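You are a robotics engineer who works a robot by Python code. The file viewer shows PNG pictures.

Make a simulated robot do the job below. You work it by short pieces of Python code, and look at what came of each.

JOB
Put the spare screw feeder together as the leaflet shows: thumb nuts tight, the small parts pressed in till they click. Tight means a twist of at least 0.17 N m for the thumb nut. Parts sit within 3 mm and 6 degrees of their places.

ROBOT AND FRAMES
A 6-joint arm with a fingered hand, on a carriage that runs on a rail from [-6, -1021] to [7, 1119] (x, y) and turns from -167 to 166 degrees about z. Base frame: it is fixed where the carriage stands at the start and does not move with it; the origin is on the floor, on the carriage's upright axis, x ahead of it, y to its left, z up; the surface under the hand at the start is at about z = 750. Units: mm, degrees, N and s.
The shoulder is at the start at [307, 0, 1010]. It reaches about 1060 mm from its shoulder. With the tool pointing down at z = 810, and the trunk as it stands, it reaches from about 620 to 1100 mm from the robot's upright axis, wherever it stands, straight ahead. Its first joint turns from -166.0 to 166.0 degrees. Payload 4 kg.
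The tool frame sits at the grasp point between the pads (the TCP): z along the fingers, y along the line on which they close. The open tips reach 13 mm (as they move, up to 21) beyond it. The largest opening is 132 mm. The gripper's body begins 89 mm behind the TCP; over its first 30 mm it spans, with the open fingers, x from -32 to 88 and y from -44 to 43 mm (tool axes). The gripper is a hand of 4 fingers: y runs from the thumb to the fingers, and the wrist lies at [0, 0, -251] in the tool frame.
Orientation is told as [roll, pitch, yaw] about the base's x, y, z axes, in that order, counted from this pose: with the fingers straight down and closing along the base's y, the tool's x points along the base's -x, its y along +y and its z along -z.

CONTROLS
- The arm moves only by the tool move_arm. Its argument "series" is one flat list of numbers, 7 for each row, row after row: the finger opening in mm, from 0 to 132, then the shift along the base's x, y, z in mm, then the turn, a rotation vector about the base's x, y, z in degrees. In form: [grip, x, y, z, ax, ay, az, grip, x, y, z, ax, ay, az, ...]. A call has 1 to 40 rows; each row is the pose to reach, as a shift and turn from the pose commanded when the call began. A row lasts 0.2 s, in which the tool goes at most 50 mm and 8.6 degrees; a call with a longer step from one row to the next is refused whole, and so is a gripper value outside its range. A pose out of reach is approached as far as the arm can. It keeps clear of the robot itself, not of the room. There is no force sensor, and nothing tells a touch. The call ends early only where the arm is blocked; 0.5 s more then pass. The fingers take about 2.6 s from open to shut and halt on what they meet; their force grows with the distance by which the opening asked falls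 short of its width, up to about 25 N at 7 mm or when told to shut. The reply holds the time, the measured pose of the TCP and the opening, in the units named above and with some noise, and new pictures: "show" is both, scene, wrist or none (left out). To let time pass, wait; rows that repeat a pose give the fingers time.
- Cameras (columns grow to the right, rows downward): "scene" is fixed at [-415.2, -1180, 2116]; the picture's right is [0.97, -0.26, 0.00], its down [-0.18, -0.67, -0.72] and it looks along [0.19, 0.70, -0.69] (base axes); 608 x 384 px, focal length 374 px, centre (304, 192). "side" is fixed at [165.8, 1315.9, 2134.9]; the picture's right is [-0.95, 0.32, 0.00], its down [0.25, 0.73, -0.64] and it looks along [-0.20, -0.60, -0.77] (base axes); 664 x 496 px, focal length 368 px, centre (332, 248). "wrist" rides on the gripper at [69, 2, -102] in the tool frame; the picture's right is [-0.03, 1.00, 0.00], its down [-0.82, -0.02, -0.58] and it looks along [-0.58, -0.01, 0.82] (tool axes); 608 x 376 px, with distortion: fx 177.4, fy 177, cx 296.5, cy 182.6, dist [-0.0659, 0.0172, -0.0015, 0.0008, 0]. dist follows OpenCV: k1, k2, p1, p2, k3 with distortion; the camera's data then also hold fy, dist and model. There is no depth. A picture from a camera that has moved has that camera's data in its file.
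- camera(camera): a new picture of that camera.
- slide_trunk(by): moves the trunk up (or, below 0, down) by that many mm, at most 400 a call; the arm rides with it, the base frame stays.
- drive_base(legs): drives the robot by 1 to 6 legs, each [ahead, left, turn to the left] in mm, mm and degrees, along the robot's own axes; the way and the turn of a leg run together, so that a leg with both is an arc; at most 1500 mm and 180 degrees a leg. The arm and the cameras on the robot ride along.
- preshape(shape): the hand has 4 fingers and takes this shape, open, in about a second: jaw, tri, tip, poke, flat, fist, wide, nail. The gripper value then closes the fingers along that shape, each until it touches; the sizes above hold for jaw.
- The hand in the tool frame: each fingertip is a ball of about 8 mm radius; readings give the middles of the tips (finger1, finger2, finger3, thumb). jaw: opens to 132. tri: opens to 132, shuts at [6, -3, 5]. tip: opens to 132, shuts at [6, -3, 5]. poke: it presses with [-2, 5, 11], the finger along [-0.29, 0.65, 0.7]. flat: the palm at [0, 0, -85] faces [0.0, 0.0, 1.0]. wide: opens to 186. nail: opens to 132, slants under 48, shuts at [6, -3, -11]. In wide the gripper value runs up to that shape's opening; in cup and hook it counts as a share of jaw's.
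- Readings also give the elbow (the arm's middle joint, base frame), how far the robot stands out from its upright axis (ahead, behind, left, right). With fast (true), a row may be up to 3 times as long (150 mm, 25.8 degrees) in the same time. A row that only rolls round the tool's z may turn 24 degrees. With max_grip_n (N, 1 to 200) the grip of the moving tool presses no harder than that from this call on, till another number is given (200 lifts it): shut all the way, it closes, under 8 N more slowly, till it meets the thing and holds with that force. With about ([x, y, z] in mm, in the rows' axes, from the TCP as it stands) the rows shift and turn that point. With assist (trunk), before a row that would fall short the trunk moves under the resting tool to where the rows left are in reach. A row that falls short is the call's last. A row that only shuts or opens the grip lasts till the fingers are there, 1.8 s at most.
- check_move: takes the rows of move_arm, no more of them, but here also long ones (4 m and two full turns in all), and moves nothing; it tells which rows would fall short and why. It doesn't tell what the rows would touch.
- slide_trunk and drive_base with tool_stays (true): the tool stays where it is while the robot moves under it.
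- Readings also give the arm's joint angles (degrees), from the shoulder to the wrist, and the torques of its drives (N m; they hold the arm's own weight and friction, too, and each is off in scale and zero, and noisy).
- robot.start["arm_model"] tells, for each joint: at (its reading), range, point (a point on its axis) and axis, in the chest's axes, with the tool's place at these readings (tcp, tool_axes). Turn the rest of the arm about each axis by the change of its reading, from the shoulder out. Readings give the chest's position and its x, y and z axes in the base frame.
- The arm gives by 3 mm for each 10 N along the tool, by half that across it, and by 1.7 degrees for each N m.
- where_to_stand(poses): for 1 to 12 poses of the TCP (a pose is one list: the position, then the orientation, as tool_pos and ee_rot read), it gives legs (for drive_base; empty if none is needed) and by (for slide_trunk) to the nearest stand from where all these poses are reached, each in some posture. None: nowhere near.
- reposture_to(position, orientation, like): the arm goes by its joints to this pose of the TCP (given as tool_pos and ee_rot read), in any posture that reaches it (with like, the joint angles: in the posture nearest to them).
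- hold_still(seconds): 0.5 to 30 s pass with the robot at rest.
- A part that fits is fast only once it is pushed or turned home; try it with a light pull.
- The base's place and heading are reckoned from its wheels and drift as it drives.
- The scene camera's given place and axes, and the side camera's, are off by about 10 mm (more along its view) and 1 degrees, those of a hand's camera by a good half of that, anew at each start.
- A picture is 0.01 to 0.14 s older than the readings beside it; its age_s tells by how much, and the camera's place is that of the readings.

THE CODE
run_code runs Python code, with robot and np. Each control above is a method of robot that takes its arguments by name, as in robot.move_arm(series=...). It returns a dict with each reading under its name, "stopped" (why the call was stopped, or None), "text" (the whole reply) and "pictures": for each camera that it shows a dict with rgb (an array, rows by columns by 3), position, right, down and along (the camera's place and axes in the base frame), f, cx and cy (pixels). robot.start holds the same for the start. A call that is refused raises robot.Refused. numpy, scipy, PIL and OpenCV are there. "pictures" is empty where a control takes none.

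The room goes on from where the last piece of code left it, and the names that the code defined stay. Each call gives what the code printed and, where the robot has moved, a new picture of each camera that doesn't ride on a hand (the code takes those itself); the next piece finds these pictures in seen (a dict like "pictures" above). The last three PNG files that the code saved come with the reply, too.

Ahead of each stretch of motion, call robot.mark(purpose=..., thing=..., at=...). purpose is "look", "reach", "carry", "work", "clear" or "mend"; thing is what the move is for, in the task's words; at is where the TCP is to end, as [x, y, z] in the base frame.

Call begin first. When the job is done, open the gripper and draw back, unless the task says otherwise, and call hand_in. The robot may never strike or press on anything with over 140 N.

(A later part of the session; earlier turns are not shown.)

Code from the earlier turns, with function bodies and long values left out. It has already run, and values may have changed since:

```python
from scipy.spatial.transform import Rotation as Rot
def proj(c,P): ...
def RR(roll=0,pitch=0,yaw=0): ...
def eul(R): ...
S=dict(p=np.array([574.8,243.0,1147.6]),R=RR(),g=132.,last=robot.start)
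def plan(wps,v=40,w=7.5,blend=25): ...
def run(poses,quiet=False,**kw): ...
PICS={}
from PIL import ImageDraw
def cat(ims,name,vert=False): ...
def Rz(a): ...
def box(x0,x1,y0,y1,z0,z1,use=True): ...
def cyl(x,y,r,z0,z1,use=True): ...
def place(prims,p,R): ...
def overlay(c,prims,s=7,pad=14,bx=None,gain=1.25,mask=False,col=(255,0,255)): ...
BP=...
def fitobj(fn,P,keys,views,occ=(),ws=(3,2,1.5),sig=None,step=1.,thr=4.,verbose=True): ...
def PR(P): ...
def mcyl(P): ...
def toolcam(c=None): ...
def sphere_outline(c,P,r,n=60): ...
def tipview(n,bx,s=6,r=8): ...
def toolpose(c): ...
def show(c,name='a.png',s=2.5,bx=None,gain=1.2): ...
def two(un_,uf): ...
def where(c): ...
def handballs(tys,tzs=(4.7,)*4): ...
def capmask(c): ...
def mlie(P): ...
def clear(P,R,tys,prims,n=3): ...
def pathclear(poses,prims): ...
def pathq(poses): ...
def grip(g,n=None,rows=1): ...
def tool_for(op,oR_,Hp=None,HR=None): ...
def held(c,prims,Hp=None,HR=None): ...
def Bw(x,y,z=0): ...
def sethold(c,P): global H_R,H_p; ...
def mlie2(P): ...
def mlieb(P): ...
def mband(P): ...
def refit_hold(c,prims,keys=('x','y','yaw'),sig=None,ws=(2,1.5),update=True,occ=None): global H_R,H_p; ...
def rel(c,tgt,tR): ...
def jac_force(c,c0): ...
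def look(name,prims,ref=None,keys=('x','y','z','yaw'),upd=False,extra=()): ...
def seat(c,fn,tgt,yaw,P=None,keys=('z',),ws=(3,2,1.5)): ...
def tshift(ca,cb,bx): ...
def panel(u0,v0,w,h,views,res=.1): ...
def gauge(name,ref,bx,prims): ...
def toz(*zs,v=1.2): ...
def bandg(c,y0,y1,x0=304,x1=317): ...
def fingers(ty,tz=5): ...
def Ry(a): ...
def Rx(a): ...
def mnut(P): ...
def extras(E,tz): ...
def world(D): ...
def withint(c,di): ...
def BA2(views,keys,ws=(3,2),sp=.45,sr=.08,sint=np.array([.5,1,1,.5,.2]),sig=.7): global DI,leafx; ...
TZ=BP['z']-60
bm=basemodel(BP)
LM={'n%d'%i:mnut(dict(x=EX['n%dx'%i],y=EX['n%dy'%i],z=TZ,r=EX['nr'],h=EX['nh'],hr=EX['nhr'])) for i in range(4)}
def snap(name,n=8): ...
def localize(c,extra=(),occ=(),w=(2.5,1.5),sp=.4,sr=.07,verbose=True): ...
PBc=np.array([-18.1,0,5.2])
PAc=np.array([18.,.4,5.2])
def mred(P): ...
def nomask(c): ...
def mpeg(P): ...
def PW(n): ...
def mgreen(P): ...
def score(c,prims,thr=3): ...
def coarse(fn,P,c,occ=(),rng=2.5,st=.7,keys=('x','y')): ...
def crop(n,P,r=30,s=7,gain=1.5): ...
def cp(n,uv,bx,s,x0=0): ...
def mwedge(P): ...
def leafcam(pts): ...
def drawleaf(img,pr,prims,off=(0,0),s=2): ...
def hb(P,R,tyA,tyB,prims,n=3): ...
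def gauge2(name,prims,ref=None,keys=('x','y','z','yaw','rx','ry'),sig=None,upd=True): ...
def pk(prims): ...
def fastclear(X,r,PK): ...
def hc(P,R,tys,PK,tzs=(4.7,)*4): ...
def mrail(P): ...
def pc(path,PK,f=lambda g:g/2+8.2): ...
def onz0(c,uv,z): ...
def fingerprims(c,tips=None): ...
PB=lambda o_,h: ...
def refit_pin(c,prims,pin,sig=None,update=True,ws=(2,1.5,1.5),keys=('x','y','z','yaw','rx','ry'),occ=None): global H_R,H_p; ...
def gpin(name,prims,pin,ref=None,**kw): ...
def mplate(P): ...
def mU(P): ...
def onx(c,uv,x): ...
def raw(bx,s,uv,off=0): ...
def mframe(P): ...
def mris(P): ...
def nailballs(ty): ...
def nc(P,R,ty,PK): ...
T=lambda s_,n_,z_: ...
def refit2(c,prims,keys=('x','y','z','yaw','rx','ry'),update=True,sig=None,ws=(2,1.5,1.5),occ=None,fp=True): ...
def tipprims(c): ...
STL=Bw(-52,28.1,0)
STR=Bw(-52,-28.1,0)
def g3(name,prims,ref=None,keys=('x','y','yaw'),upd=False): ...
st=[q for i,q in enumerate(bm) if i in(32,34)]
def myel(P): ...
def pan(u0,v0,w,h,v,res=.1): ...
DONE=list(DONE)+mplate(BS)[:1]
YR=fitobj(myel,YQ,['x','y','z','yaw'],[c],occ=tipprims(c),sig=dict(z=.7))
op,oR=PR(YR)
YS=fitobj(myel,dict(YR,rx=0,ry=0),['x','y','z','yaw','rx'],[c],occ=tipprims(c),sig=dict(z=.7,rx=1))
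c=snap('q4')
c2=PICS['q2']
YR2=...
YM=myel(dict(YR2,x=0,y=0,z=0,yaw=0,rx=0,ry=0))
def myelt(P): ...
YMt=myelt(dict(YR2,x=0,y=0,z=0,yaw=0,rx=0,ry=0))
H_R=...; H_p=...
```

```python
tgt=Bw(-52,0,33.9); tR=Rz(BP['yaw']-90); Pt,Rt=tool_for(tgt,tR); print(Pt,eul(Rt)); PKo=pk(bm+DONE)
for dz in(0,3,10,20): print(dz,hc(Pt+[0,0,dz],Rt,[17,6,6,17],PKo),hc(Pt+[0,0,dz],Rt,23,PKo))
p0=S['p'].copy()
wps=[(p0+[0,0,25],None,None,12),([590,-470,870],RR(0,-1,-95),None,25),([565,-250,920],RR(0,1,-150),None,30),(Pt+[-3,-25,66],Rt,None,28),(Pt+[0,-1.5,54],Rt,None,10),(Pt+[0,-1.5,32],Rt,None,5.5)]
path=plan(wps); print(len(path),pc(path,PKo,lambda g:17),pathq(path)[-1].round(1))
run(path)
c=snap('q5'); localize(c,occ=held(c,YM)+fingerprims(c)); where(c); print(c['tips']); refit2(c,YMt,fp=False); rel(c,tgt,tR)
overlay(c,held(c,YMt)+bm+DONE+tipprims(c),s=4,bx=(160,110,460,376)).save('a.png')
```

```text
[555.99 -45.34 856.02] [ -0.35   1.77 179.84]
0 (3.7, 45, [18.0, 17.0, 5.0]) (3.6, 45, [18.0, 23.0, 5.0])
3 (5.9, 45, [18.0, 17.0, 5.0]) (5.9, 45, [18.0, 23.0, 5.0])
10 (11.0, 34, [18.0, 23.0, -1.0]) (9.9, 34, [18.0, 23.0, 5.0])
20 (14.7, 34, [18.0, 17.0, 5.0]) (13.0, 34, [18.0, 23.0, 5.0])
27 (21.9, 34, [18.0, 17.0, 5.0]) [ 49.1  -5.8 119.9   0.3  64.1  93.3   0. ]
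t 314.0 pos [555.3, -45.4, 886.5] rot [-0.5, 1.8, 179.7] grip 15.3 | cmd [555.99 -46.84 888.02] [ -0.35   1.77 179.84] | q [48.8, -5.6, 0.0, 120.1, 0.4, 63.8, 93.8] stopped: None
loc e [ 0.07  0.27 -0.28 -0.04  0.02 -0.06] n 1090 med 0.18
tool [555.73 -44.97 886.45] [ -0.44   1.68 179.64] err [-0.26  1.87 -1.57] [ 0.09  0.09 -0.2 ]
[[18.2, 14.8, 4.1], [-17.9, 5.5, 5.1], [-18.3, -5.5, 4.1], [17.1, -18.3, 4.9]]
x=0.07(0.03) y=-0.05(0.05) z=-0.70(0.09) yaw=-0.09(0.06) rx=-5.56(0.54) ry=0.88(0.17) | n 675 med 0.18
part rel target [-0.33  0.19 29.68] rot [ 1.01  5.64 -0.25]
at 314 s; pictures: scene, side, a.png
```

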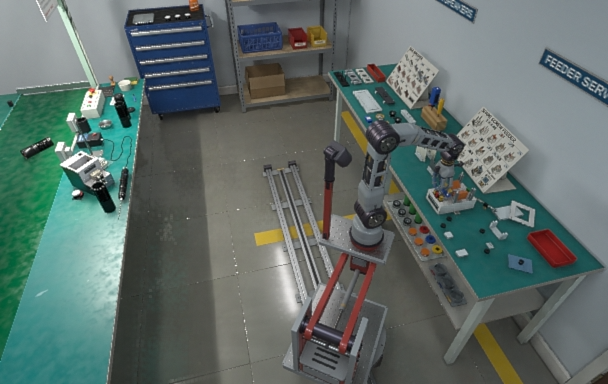

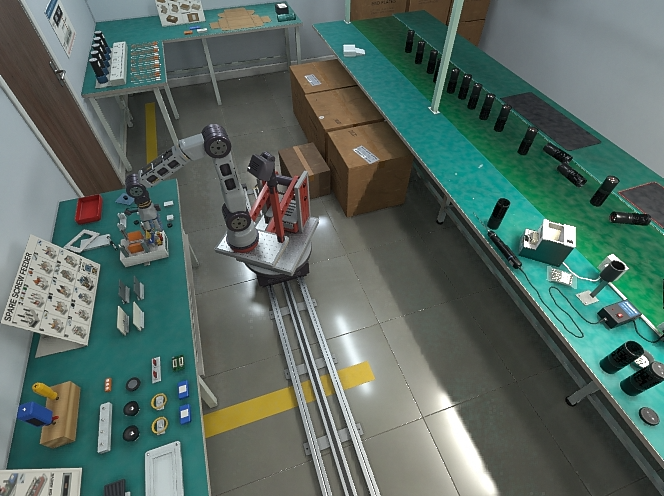

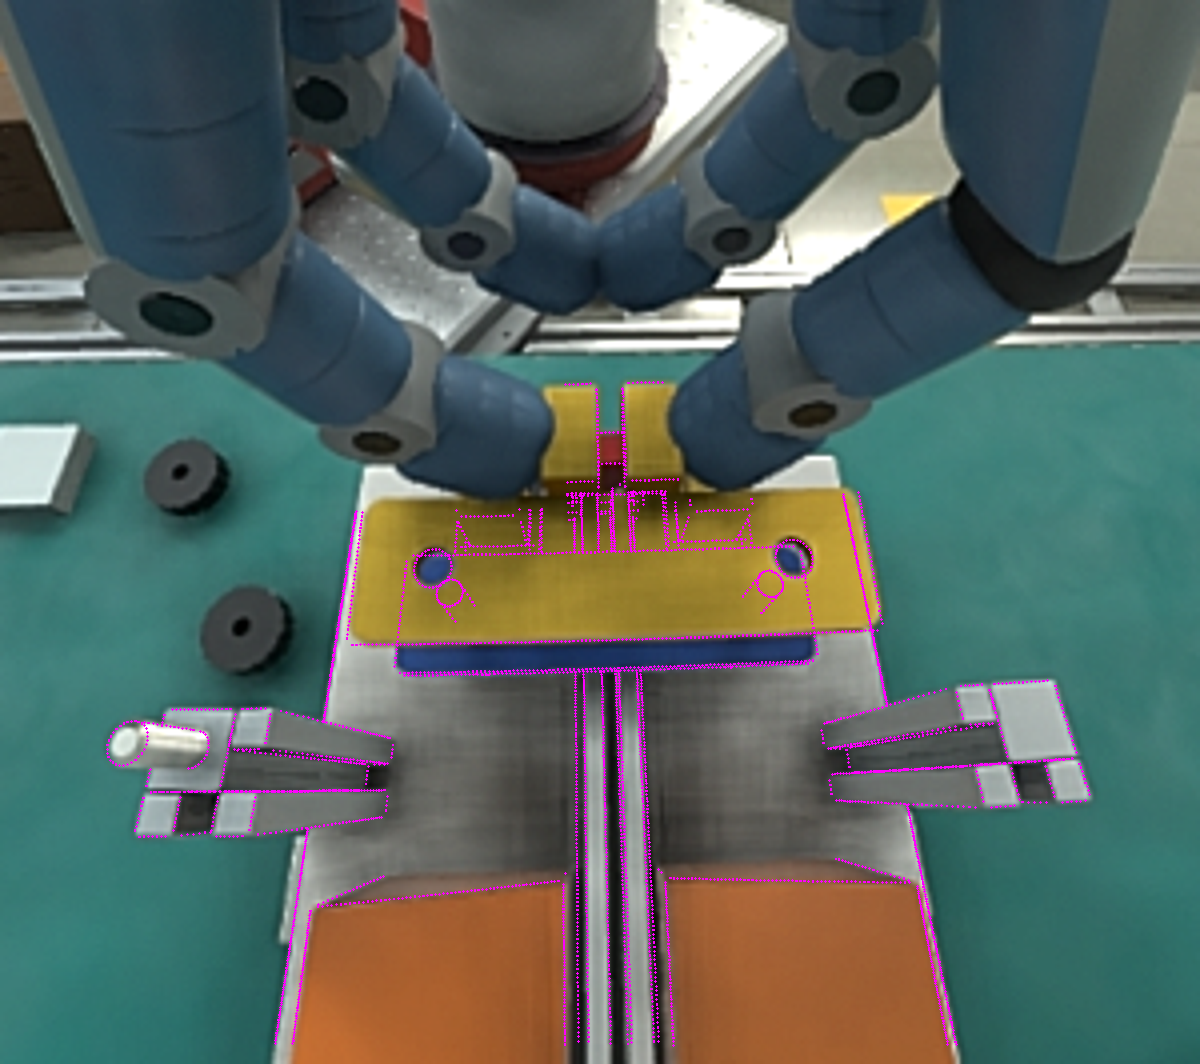

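```python
H_R=H_R@Rx(2.8)@Ry(-.5)
p,R=toolpose(c); err=p-S['p']; P0=S['p']+[.4,-.1,0]; zh=S['p'][2]-29.7-1.5
Rc_=S['R']; toz(27,22,v=2.4)
def g4(name,prims,occp,ref=None,keys=('x','y','z','yaw'),upd=True):
    c=snap(name); localize(c,occ=held(c,occp)+fingerprims(c),verbose=False); P=refit2(c,prims,keys=keys,update=upd,fp=False)
    p,R=toolpose(c); d=p+R@H_p-tgt; a=np.degrees(Rot.from_matrix(R@H_R@tR.T).as_rotvec())
    print(name,'cmd',round(S['p'][2]-zh,2),'rel',d,'rot',a,'F',jac_force(c,ref) if ref is not None else '',c['tips']); return c,d,a
c5,d,a=g4('q6',YMt,YM,PICS['q5'])
def studim(c,prims,bx,s,sts):
    im=overlay(c,prims,s=s,bx=bx); dr_=ImageDraw.Draw(im)
    for q in sts:
        uv=(np.array([607,375])-proj(c,q['v'][q['n']:])-bx[:2]+.5)*s; dr_.line([tuple(x) for x in uv]+[tuple(uv[0])],fill=(0,255,0))
    return im
studim(c5,held(c5,YMt),(240,195,390,280),8,st).save('a.png')
```

```text
x=-0.00(0.03) y=0.26(0.02) z=0.35(0.11) yaw=0.13(0.04) | n 653 med 0.22
q6 cmd 22.0 rel [ 1.8   0.29 21.26] rot [ 0.46  2.7  -0.12] F [ 0.15 -0.16  0.18] [[18.2, 14.8, 4.1], [-17.9, 5.5, 5.1], [-18.3, -5.5, 4.1], [17.1, -18.3, 4.9]]
at 315 s; pictures: scene, side, a.png
```

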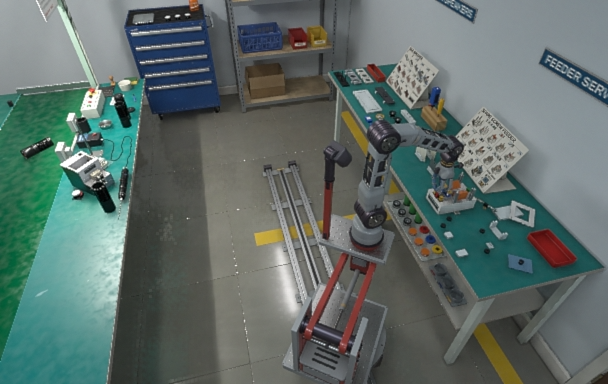

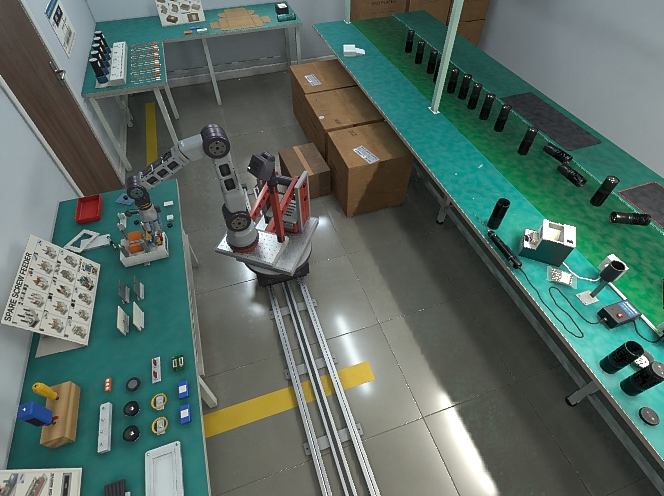

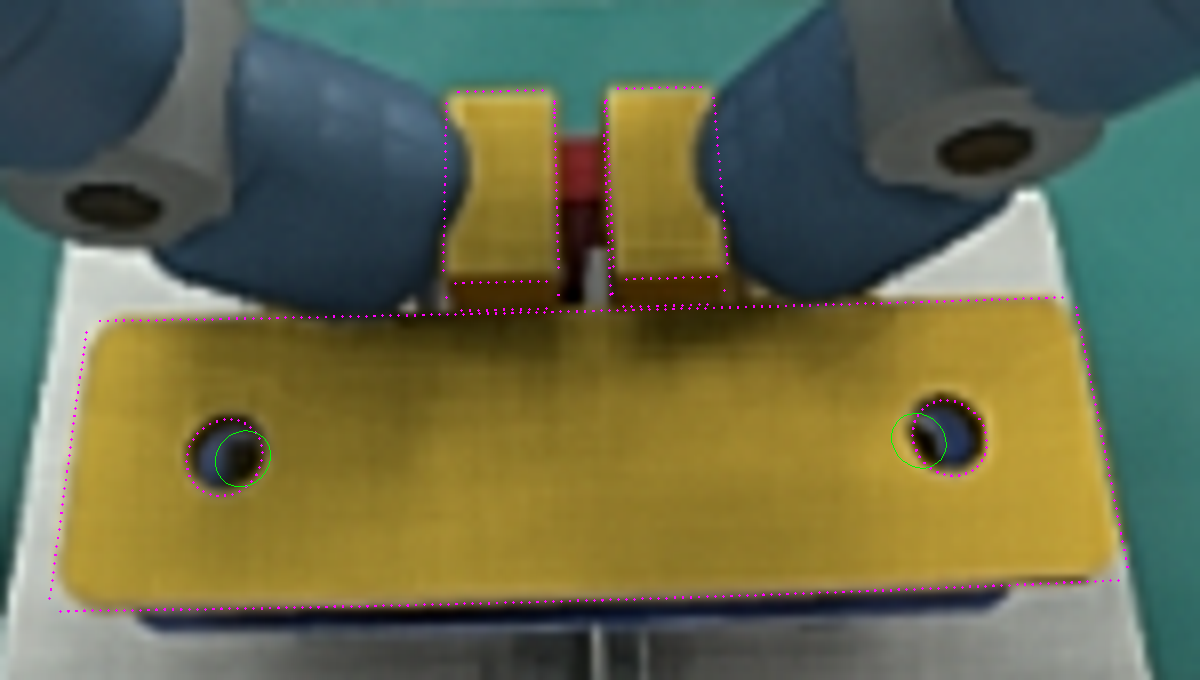

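```python
H_p=H_p+H_R@np.array([0,-.35,0])
P0=P0+[-1.3,-.2,0]; toz(19.7,v=1.2)
c6,d,a=g4('q7',YMt,YM,PICS['q5'],upd=False)
studim(c6,held(c6,YMt),(240,195,390,280),8,st).save('a.png')
```

```text
x=-0.14(0.04) y=0.48(0.02) z=1.01(0.13) yaw=0.00(0.04) | n 645 med 0.23
q7 cmd 19.7 rel [-0.37 -0.44 19.52] rot [ 0.53  2.79 -0.09] F [ 0.2  -0.18 -0.02] [[18.2, 14.8, 4.1], [-17.9, 5.5, 5.1], [-18.3, -5.5, 4.1], [17.1, -18.3, 4.9]]
at 316 s; pictures: scene, side, a.png
```

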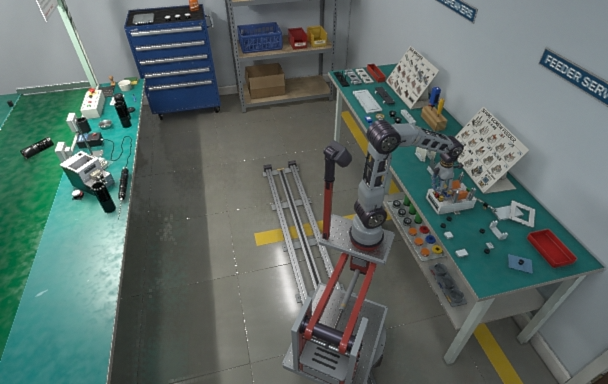

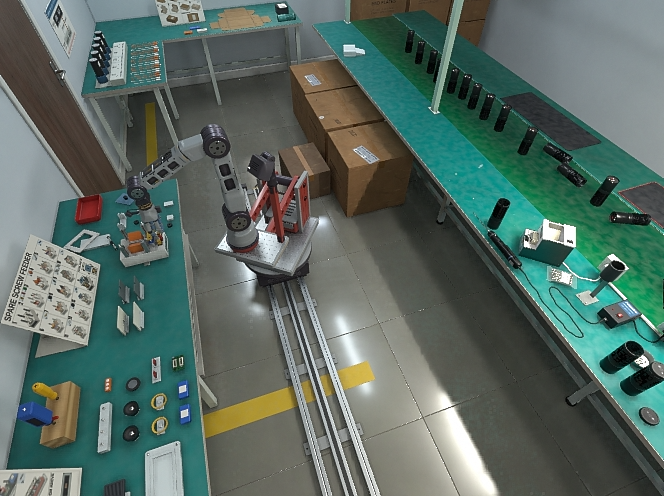

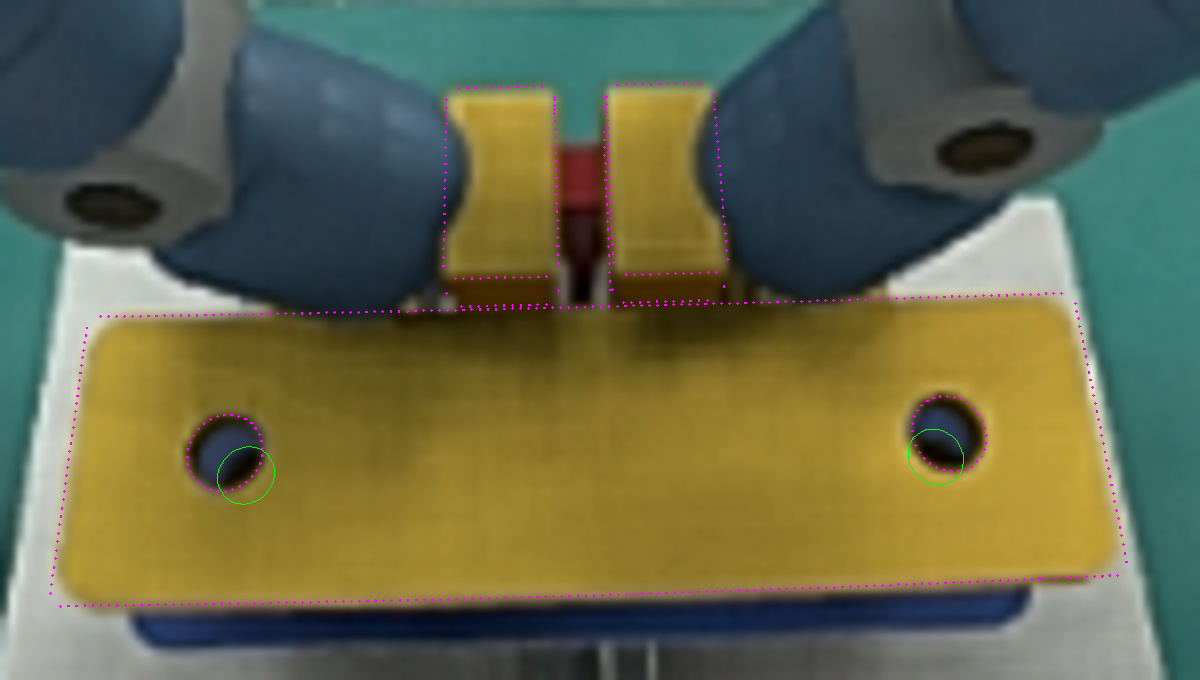

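```python
P0=P0+[.1,.15,0]; robot.mark(purpose='work',thing='yellow plate',at=[P0[0],P0[1],zh])
toz(12.5,v=1.3)
c,d,a=g4('q8',YMt,YM,c6,upd=False)
studim(c,held(c,YMt),(240,195,390,280),8,st).save('a.png')
```

```text
x=-0.24(0.03) y=0.46(0.02) z=0.76(0.11) yaw=-0.52(0.04) | n 621 med 0.22
q8 cmd 12.5 rel [-0.24 -0.41 11.93] rot [ 0.53  2.72 -0.07] F [-0.24 -0.11  1.42] [[18.3, 14.5, 4.1], [-17.9, 5.5, 5.1], [-18.3, -5.5, 4.1], [17.9, -17.7, 4.9]]
at 318 s; pictures: scene, side, a.png
```

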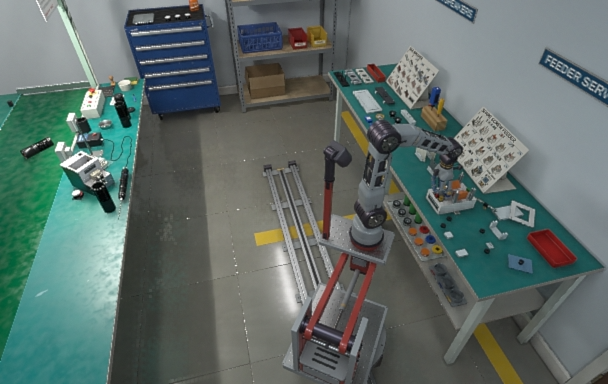

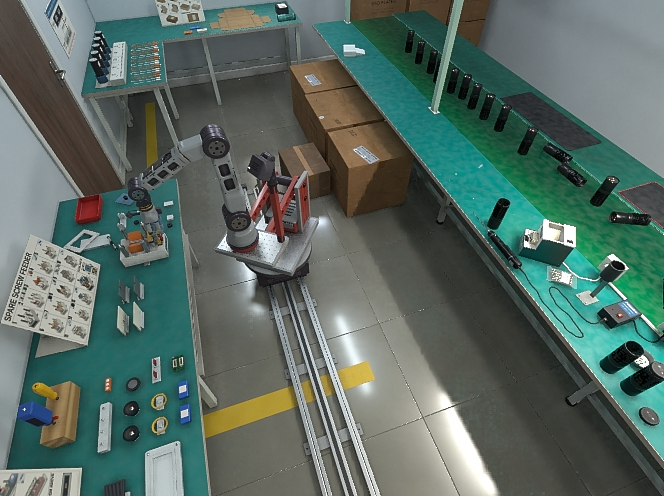

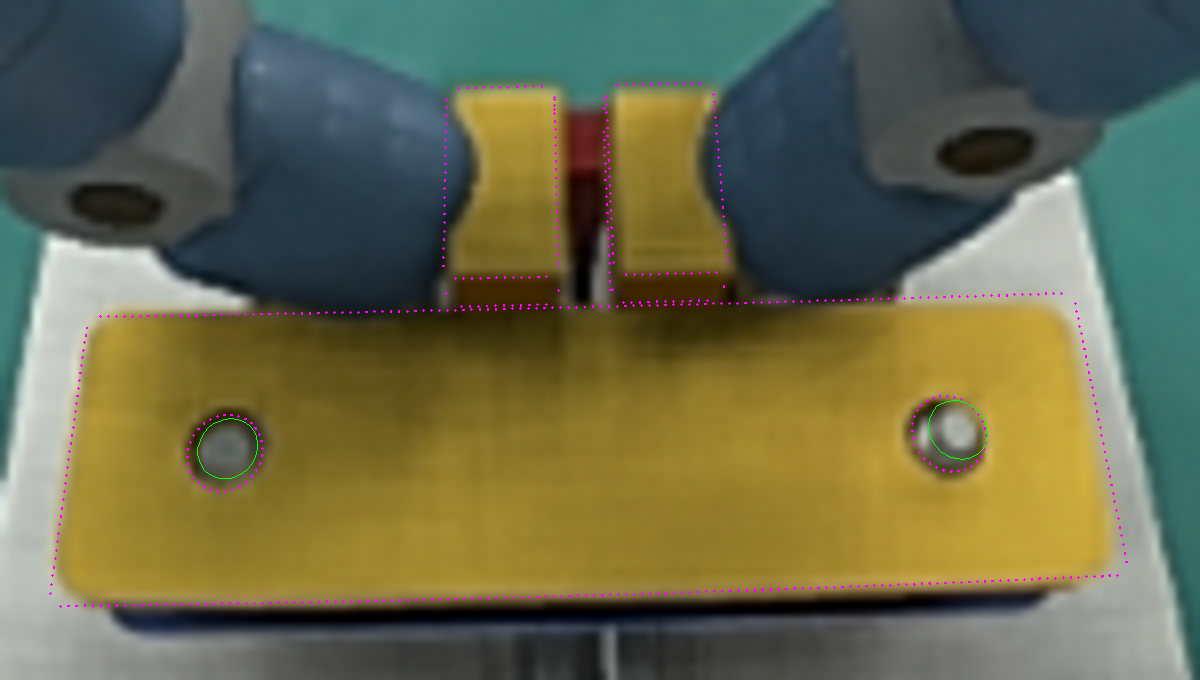

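```python
toz(.2,v=2.2); c,d,a=g4('q9',YMt,YM,c6,upd=False)
YSe=dict(YR2,x=tgt[0],y=tgt[1],z=tgt[2],yaw=BP['yaw']-90,rx=0,ry=0); DN=DONE+myel(YSe)[:3]
nutL=[cyl(STL[0],STL[1],12.3,BP['z']+37.5,BP['z']+50)]; nutR=[cyl(STR[0],STR[1],12.3,BP['z']+37.5,BP['z']+50)]
def nutpose(ctr,yaw,tilt,pair):
    R=RR(0,tilt,yaw); return ctr-R@(PAc if pair=='A' else PBc),R
for nm,stp,other in(('L',STL,nutR),('R',STR,nutL)):
    PKn=pk([q for i,q in enumerate(bm) if i not in((32,31) if nm=='L' else (33,34))]+DONE[:-1]+myel(YSe)[1:3]+other)
    for h,tilt in((46.5,-12),(46.5,-20),(46.5,-30)):
        o=[]
        for yw in range(-180,180,15):
            P,R=nutpose(stp+[0,0,h],yw,tilt,'A'); o.append('%d:%.0f'%(yw,min(hc(P,R,23.5,PKn)[0],hc(P,R,[18,6,6,18],PKn)[0])))
        print(nm,h,tilt,' '.join(x for x in o if int(float(x.split(':')[1]))>-4))
```

```text
x=0.17(0.04) y=0.27(0.03) z=0.43(0.12) yaw=-0.49(0.05) | n 630 med 0.27
q9 cmd 0.2 rel [-0.85 -0.41 -0.32] rot [ 0.58  2.81 -0.07] F [0.1  0.39 0.95] [[17.7, 14.7, 4.3], [-17.9, 5.5, 5.1], [-18.3, -5.5, 4.1], [18.2, -18.1, 3.7]]
L 46.5 -12 -180:4 -165:2 -150:2 -135:-1 -120:-3 -105:2 -90:2
L 46.5 -20 -180:2 -165:7 -150:7 -135:3 -120:2 -105:6 -90:1 120:-3
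L 46.5 -30 -180:-3 -165:8 -150:12 -135:8 -120:8 -105:6 120:-2
R 46.5 -12 -180:4 90:2 105:2 120:-3 135:-2 150:2 165:2
R 46.5 -20 -180:1 -120:-3 90:2 105:6 120:2 135:2 150:7 165:7
R 46.5 -30 90:-3 105:7 120:8 135:8 150:12 165:7
at 319 s; pictures: scene, side
```

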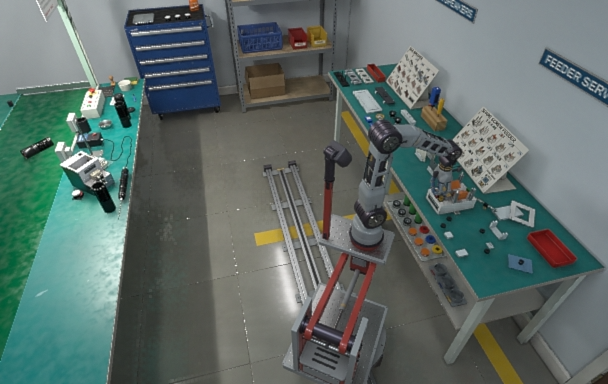

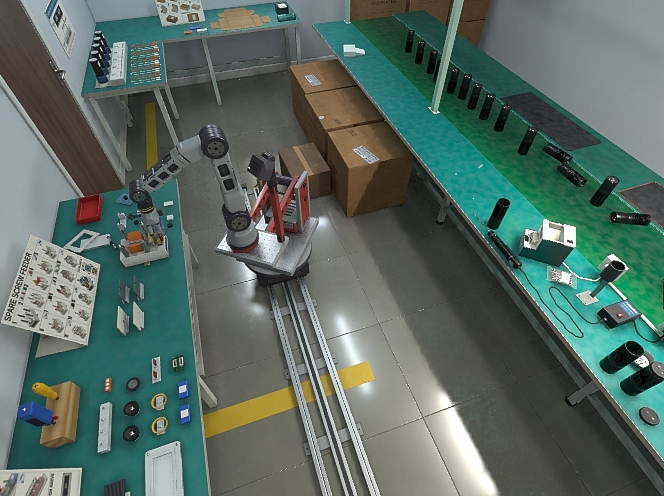

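```python
print({k:[q['v'].min(0).round().tolist()+q['v'].max(0).round().tolist() for q in v][:1] for k,v in LM.items()})
NUT={k:dict(x=LM[k][0]['v'].mean(0)[0],y=LM[k][0]['v'].mean(0)[1],z=TZ,yaw=0,r=12.25,h=12.5,hr=2.5) for k in('n0','n1','n2','n3')}
for nm,pair,tilt in(('n1','A',-20),('n0','A',-20),('n0','B',20),('n1','B',20)):
    PKn=pk(bm+DN+LM['w1']+LM['w2']+sum([LM[k][:1] for k in NUT if k!=nm],[])); o=[]
    for yw in range(-180,60,20):
        P,R=nutpose(np.array([NUT[nm]['x'],NUT[nm]['y'],TZ+8.3]),yw,tilt,pair); o.append('%d:%.0f'%(yw,min(hc(P+[0,0,dz],R,26,PKn)[0] for dz in(0,20,50))))
    print(nm,pair,' '.join(o))
for stp,pair,tilt,yws in((STL,'A',-20,(-92,-135,-178)),(STR,'B',20,(-2,-45,-88))):
    print(pathq([(*nutpose(stp+[0,0,46.5],yw,tilt,pair),0) for yw in yws]).round(1))
```

```text
{'n0': [[568.0, -166.0, 750.0, 592.0, -141.0, 763.0]], 'n1': [[517.0, -199.0, 750.0, 542.0, -174.0, 763.0]], 'n2': [[680.0, -277.0, 750.0, 705.0, -252.0, 763.0]], 'n3': [[630.0, -389.0, 750.0, 655.0, -365.0, 763.0]], 'w1': [[510.0, -260.0, 750.0, 539.0, -230.0, 761.0]], 'w2': [[504.0, -370.0, 750.0, 549.0, -340.0, 761.0]], 'U': [[745.0, -328.0, 750.0, 775.0, -244.0, 751.0]], 'ris': [[821.0, -221.0, 750.0, 952.0, -151.0, 761.0]], 'fr': [[862.0, -244.0, 762.0, 966.0, -129.0, 770.0]]}
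n1 A -180:3 -160:5 -140:2 -120:2 -100:5 -80:3 -60:2 -40:2 -20:5 0:2 20:3 40:10
n0 A -180:-13 -160:-17 -140:-15 -120:-20 -100:-20 -80:-20 -60:-8 -40:-12 -20:-15 0:-12 20:-14 40:-13
n0 B -180:-12 -160:-14 -140:-14 -120:-8 -100:-8 -80:-0 -60:-8 -40:-14 -20:-14 0:-12 20:-15 40:-14
n1 B -180:2 -160:4 -140:10 -120:4 -100:3 -80:11 -60:6 -40:6 -20:4 0:3 20:5 40:2
[[ 35.4   4.6 114.3 -20.2  69.1  27.6   0. ]
 [ 39.5   9.8 107.7 -10.7  79.8  61.3   0. ]
 [ 45.6  11.4 105.6   1.6  83.   94.2   0. ]]
[[ 53.1  10.9 106.2   0.4  82.9 -88.9   0. ]
 [ 59.1   8.7 109.1  12.5  78.4 -56.    0. ]
 [ 62.8   3.1 116.   21.3  66.8 -21.9   0. ]]
at 319 s; pictures: none, as the robot has not moved
```

```python
p0=S['p'].copy(); robot.mark(purpose='clear',thing='yellow plate',at=(p0+[0,0,45]).tolist())
grip(33)
run(plan([(p0+[0,0,10],None,33,5),(p0+[-3,0,32],None,33,11)]),quiet=True)
c=snap('q10'); localize(c,occ=myel(YSe)+fingerprims(c)); YSe=fitobj(myel,YSe,['x','y','z','yaw'],[c],occ=bm+DONE+tipprims(c),ws=(2,1.5)); print(Rz(.29)@(PR(YSe)[0]-Bw(0,0,0)))
ima=overlay(c,myel(YSe)+bm+tipprims(c),s=5,bx=(240,200,390,320))
DONE=list(DONE)+myel(YSe)[:3]; N1=NUT['n1']; LM.pop('n1')
Pg,Rg=nutpose(np.array([N1['x'],N1['y'],TZ+8.3]),-100,-20,'A')
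robot.mark(purpose='reach',thing='thumb nut',at=Pg.tolist())
path=plan([([535,-75,915],RR(0,-4,-160),36,20),(Pg+[-3,20,125],RR(0,-16,-112),36,25),(Pg+[0,0,75],Rg,36,16),(Pg+[0,0,40],Rg,36,9)],w=8.2)
PKn=pk(bm+DONE+LM['w1']+LM['n0'][:1]); print(len(path),pc(path,PKn),[hc(Pg+[0,0,dz],Rg,26,PKn) for dz in(0,20)],pathq(path)[-1].round(1))
if pc(path,PKn)[0]>9: run(path); c=snap('n1a'); localize(c,occ=fingerprims(c)); where(c); N1=fitobj(mnut,N1,['x','y'],[c],occ=tipprims(c)); cat([ima,overlay(c,mnut(N1)+bm+DONE,s=2,bx=(0,0,608,376))],'a.png')
```

```text
t 320.8 pos [555.9, -46.4, 855.7] rot [-0.5, 1.8, 179.8] grip 32.6 | cmd [555.19 -46.99 857.02] [ -0.35   1.77 179.84] | q [48.9, -4.2, 0.0, 123.6, 0.4, 58.8, 93.6] stopped: None
tips [[18.3, 24.7, 5.7], [-17.6, 23.6, 4.6], [-17.8, -24.2, 4.9], [18.2, -24.4, 5.2]]
loc e [ 0.1  -0.02 -0.21 -0.01 -0.02 -0.09] n 1138 med 0.2
x=593.97(0.03) y=-44.53(0.04) z=843.69(0.15) yaw=-90.30(0.06) | n 574 med 0.22
[-52.1   -0.37  33.82]
16 (26.1, 5, [70.0, 25.0, -108.0]) [(5.1, 46, [70.0, 25.0, -108.0]), (12.0, 46, [70.0, 25.0, -108.0])] [ 60.2  -0.3 130.  -25.1  53.8  17.8   0. ]
t 325.7 pos [526.7, -199.0, 808.8] rot [-0.3, -19.7, -99.9] grip 34.3 | cmd [ 526.5  -201.4   809.22] [   0.  -20. -100.] | q [59.9, 0.0, 0.0, 129.9, -24.6, 53.9, 17.7] stopped: None
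loc e [ 0.1  -0.23 -0.64  0.05  0.06 -0.03] n 264 med 0.29
tool [ 526.3  -198.91  808.07] [ -0.38 -19.66 -99.88] err [-0.2   2.49 -1.14] [ 0.39  0.3  -0.01]
x=528.83(0.07) y=-186.48(0.07) | n 103 med 0.19
at 326 s; pictures: scene, side, a.png
```

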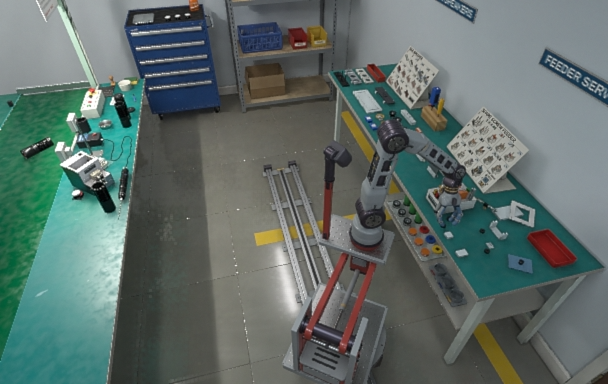

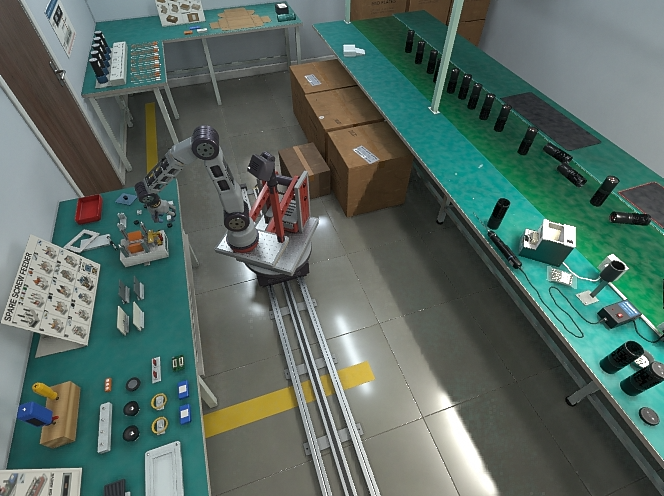

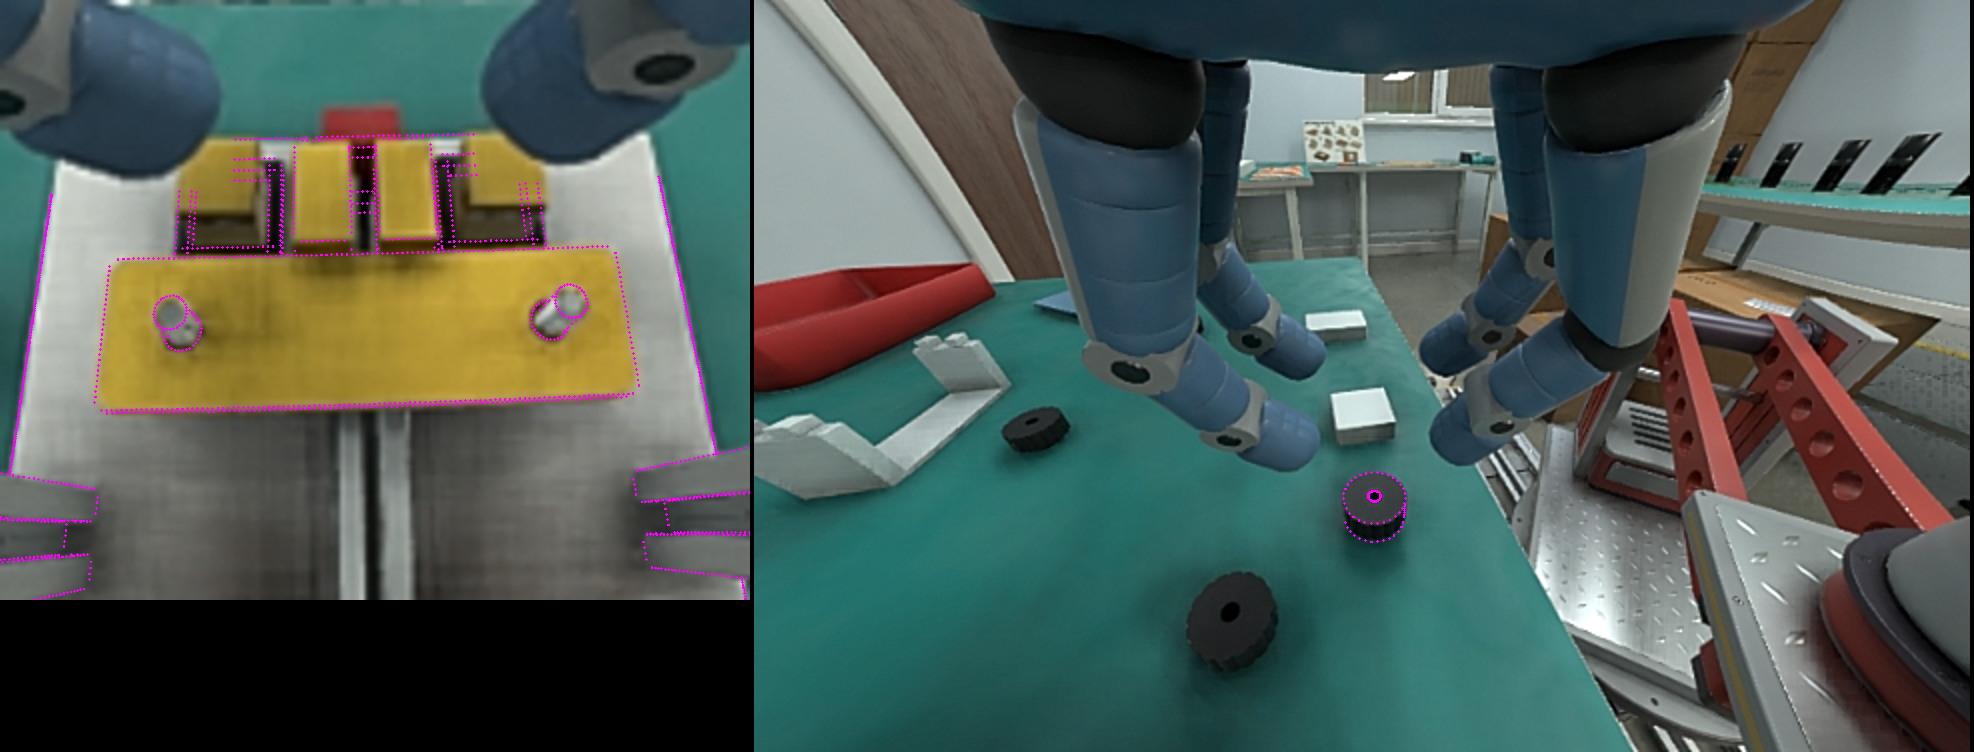

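```python
ctr=np.array([N1['x'],N1['y'],TZ+8.3]); PKb=pk(bm+DONE); PKw=pk(LM['w1']+LM['n0'][:1])
for tl in(-20,-18):
  print(tl,[(yw,hc(*nutpose(ctr,yw,tl,'A'),26,PKb)[0],hc(*nutpose(ctr,yw,tl,'A'),26,PKw)[:2],hc(*nutpose(ctr,yw,tl,'A'),[18,6,6,18],PKw)[0]) for yw in(-100,-95,-90,-85,-80)])
```

```text
-20 [(-100, 5.4, (6.6, 0), 5.6), (-95, 7.7, (9.4, 0), 5.7), (-90, 5.9, (7.7, 0), 5.9), (-85, 6.9, (5.2, 0), 5.6), (-80, 10.6, (3.5, 0), 5.5)]
-18 [(-100, 8.4, (5.6, 0), 4.5), (-95, 10.7, (8.6, 0), 4.6), (-90, 10.0, (6.7, 0), 4.8), (-85, 10.5, (4.1, 0), 4.5), (-80, 13.5, (2.3, 0), 4.4)]
at 326 s; pictures: none, as the robot has not moved
```

```python
TL=18
p,R=toolpose(c); err=p-S['p']; Rerr=R@S['R'].T; Pg,Rg=nutpose(ctr,-94,-TL,'A'); Rc_=Rerr.T@Rg
run(plan([(Pg-err+[0,0,15],Rc_,36,6),(Pg-err+[0,0,1],Rc_,36,3.5)]),quiet=True)
c0=c; c=snap('n1b'); localize(c,occ=fingerprims(c)); p,R=toolpose(c); N1b=fitobj(mnut,N1,['x','y','r','h','hr'],[c,c0],occ=tipprims(c)); N1b=fitobj(mnut,N1b,['x','y'],[c],occ=tipprims(c))
d=R.T@(np.array([N1b['x'],N1b['y'],TZ+8.3])-p)-PAc; print('nut axis from pinch (tool)',d,'pinch z',(p+R@PAc)[2]-TZ,jac_force(c,c0))
cat([overlay(c,mnut(N1b),s=8,bx=(260,180,360,260)),show(c,None,8,(260,180,360,260),2.6)],'a.png')
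```

```text
loc e [-0.68 -0.19 -0.42  0.    0.01 -0.06] n 223 med 0.18
x=529.09(0.06) y=-186.49(0.32) r=12.51(0.09) h=12.71(0.35) hr=2.61(0.04) | n 199 med 0.16
x=529.25(0.05) y=-186.57(0.06) | n 94 med 0.07
nut axis from pinch (tool) [ 1.07 -0.16  0.99] pinch z 9.572894019104638 [-0.75 -0.42  3.38]
at 328 s; pictures: scene, side, a.png
```

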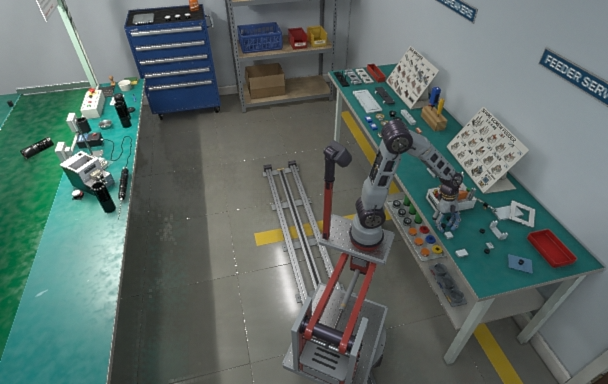

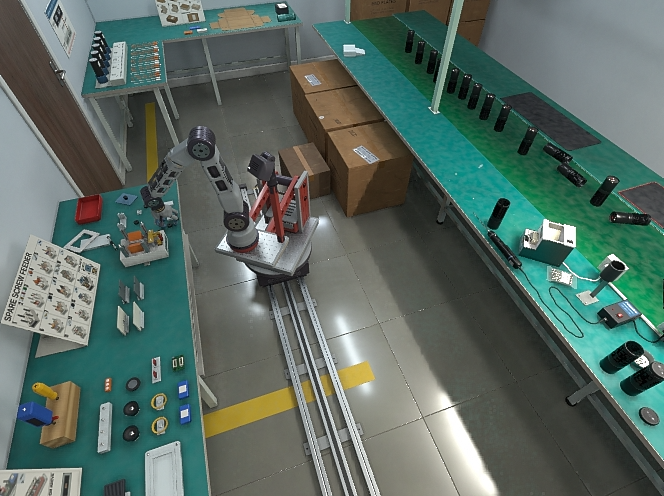

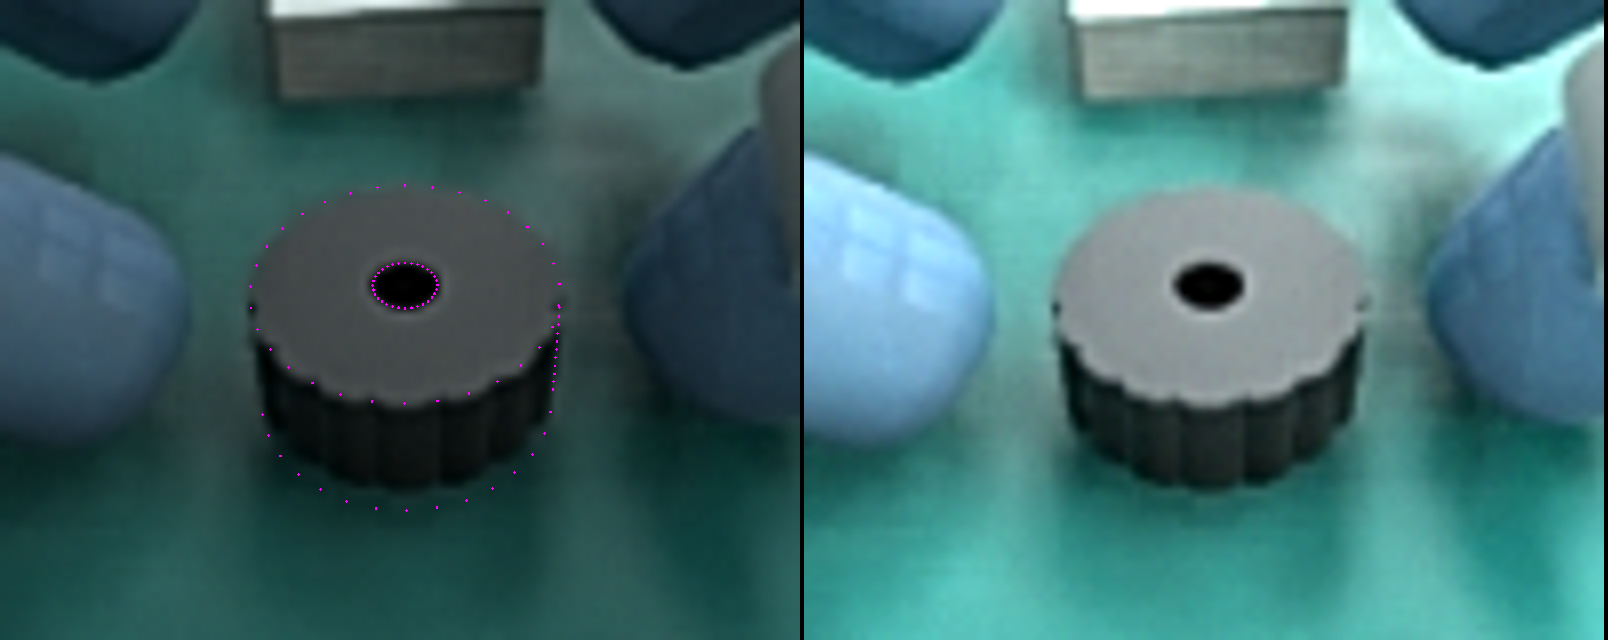

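```python
def mnut(P): return place([cyl(0,0,P['r'],P.get('z0',2.7),P['h']),cyl(0,0,P['hr'],P['h']-.01,P['h']+.02)],*PR(P))
N1b=fitobj(mnut,dict(N1b,z0=2.7),['x','y','z0'],[c],occ=tipprims(c))
dw=np.array([N1b['x'],N1b['y'],0])-(p+R@PAc)*[1,1,0]; print(dw)
run([(S['p']+dw+[0,0,-1.2],S['R'],36)],quiet=True)
grip(0,16,rows=2)
c=snap('n1c'); localize(c,occ=fingerprims(c),verbose=False); p,R=toolpose(c); print('pinch z',(p+R@PAc)[2]-TZ,jac_force(c,PICS['n1a']))
N1c=fitobj(mnut,dict(N1b,rx=0,ry=0,yaw=-94,z=TZ+.5),['x','y','z','rx','ry'],[c],occ=tipprims(c),sig=dict(z=.7,rx=2,ry=2),ws=(2,1.5)); sethold(c,N1c); NM=mnut(dict(N1c,x=0,y=0,z=0,yaw=0,rx=0,ry=0))
robot.mark(purpose='carry',thing='thumb nut',at=nutpose(STL+[0,0,58],-94,-TL,'A')[0].tolist())
run(plan([(S['p']+[0,0,16],None,0,5)]))
c2=snap('n1d'); print(c2['tips']); refit2(c2,NM,keys=('x','y','z','rx','ry'),update=False,sig=dict(z=1,rx=3,ry=3))
cat([overlay(c,mnut(N1c),s=8,bx=(260,180,360,260),gain=2.2),overlay(c2,held(c2,NM),s=8,bx=(260,180,360,260),gain=2.2)],'a.png')
```

```text
x=529.25(0.05) y=-186.56(0.06) z0=2.50(0.31) | n 101 med 0.07
[-0.11  0.72  0.  ]
t 329.7 pos [526.9, -200.9, 771.2] rot [0.1, -18.0, -94.2] grip 17.1 | cmd [ 527.44 -203.68  769.62] [  0.34 -18.37 -94.1 ] | q [61.3, 2.2, 0.0, 134.0, -25.8, 45.2, 13.7] stopped: None
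tips [[18.4, 20.4, 4.8], [-17.5, 13.4, 6.3], [-18.3, -14.7, 4.7], [17.2, -19.0, 6.0]]
code18:45: RuntimeWarning: invalid value encountered in cast
  m=getmask(c); ii=np.clip(np.nan_to_num(uv).round().astype(int),0,[m.shape[1]-1,m.shape[0]-1]); ok&=m[ii[:,1],ii[:,0]]>0
pinch z 10.330791587655312 [-1.88 -0.75  6.93]
x=528.79(0.27) y=-186.19(0.68) z=750.61(0.56) rx=0.31(1.11) ry=-0.91(0.77) | n 81 med 0.05
hold [20.01  1.27 14.63] [-0.3  17.07 -0.18]
t 330.9 pos [527.2, -201.8, 785.8] rot [0.3, -18.2, -94.2] grip 12.0 | cmd [ 527.44 -203.68  785.62] [  0.34 -18.37 -94.1 ] | q [61.3, 0.8, 0.0, 133.0, -25.1, 47.3, 12.5] stopped: None
[[18.1, 18.7, 5.0], [-18.8, 5.2, 4.4], [-18.6, -6.9, 4.6], [17.3, -16.6, 6.1]]
x=-0.33(0.62) y=0.37(0.29) z=0.37(0.54) rx=0.11(1.25) ry=0.29(0.73) | n 78 med 0.05
at 331 s; pictures: scene, side, a.png
```

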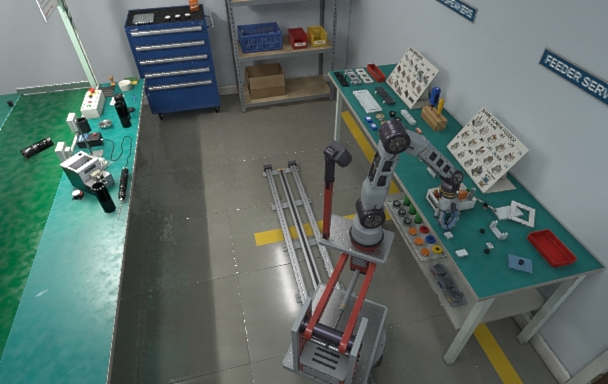

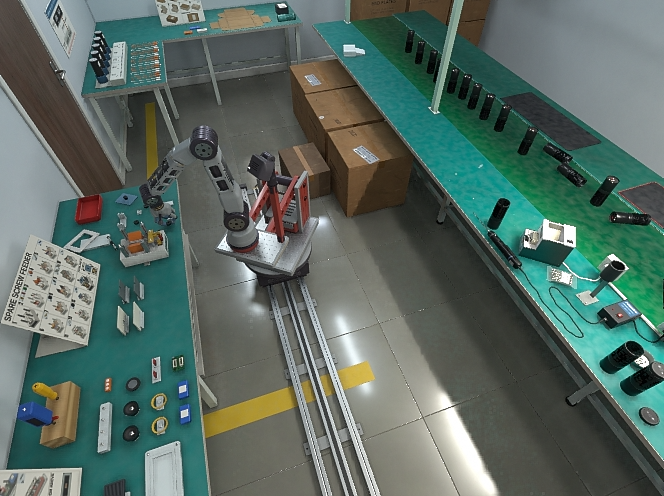

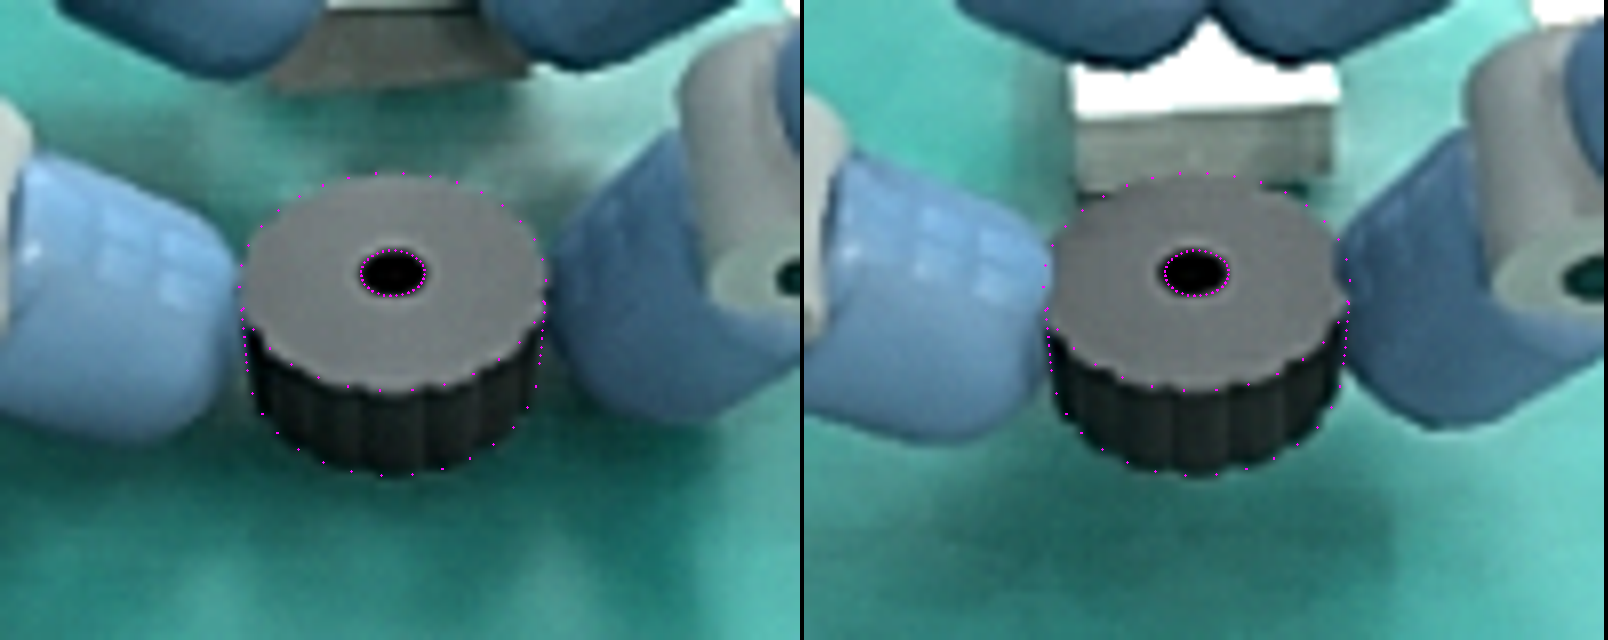

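```python
refit2(c2,NM,keys=('x','y'),update=True); PKo=pk(bm+DONE)
tgt=STL+[0,0,37.5]; tR=Rz(-94); Pt,Rt=tool_for(tgt,tR); print(Pt,eul(Rt))
for dz in(0,8,14,25,40): print(dz,hc(Pt+[0,0,dz],Rt,[18,6,6,18],PKo))
p0=S['p'].copy()
wps=[(p0+[0,0,30],None,None,14),([532,-170,895],None,None,26),([568,-70,925],Rt,None,26),(Pt+[-6,-3,52],Rt,None,14),(Pt+[-1,-1.5,36],Rt,None,7),(Pt+[0,-1.5,24],Rt,None,4)]
path=plan(wps); print(len(path),pc(path,PKo,lambda g:[18,6,6,18]))
run(path)
c=snap('n1e'); localize(c,occ=held(c,NM)+fingerprims(c)); where(c); print(c['tips']); refit2(c,NM,keys=('x','y'),update=True); rel(c,tgt,tR)
overlay(c,held(c,NM)+bm+DONE+tipprims(c),s=4,bx=(160,110,460,376),gain=1.6).save('a.png')
```

```text
x=0.09(0.05) y=0.34(0.05) | n 75 med 0.05
[591.63 -30.66 867.24] [ -0.25 -17.07 -94.1 ]
0 (3.5, 46, [18.0, 18.0, 5.0])
8 (6.8, 32, [18.0, 18.0, 5.0])
14 (8.4, 4, [18.0, 32.0, -10.0])
25 (11.6, 3, [18.0, 21.0, 2.0])
40 (18.6, 3, [18.0, 18.0, 5.0])
19 (12.8, 3, [18.0, 24.0, -1.0])
t 335.2 pos [590.6, -32.0, 891.1] rot [-0.4, -16.9, -94.0] grip 12.1 | cmd [591.63 -32.16 891.24] [ -0.25 -17.07 -94.1 ] | q [37.0, 3.2, 0.0, 111.7, -16.7, 72.0, 25.6] stopped: None
loc e [ 0.56  0.41 -0.5   0.05 -0.03  0.03] n 1302 med 0.21
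tool [590.97 -30.81 889.49] [ -0.36 -16.93 -93.98] err [-0.65  1.35 -1.75] [0.15 0.1  0.09]
[[18.1, 18.7, 5.0], [-18.8, 5.2, 4.4], [-18.6, -6.9, 4.6], [17.3, -16.6, 6.1]]
x=0.16(0.05) y=-0.17(0.05) | n 72 med 0.05
part rel target [-0.89 -0.24 22.28] rot [0.15 0.1  0.09]
at 335 s; pictures: scene, side, a.png
```

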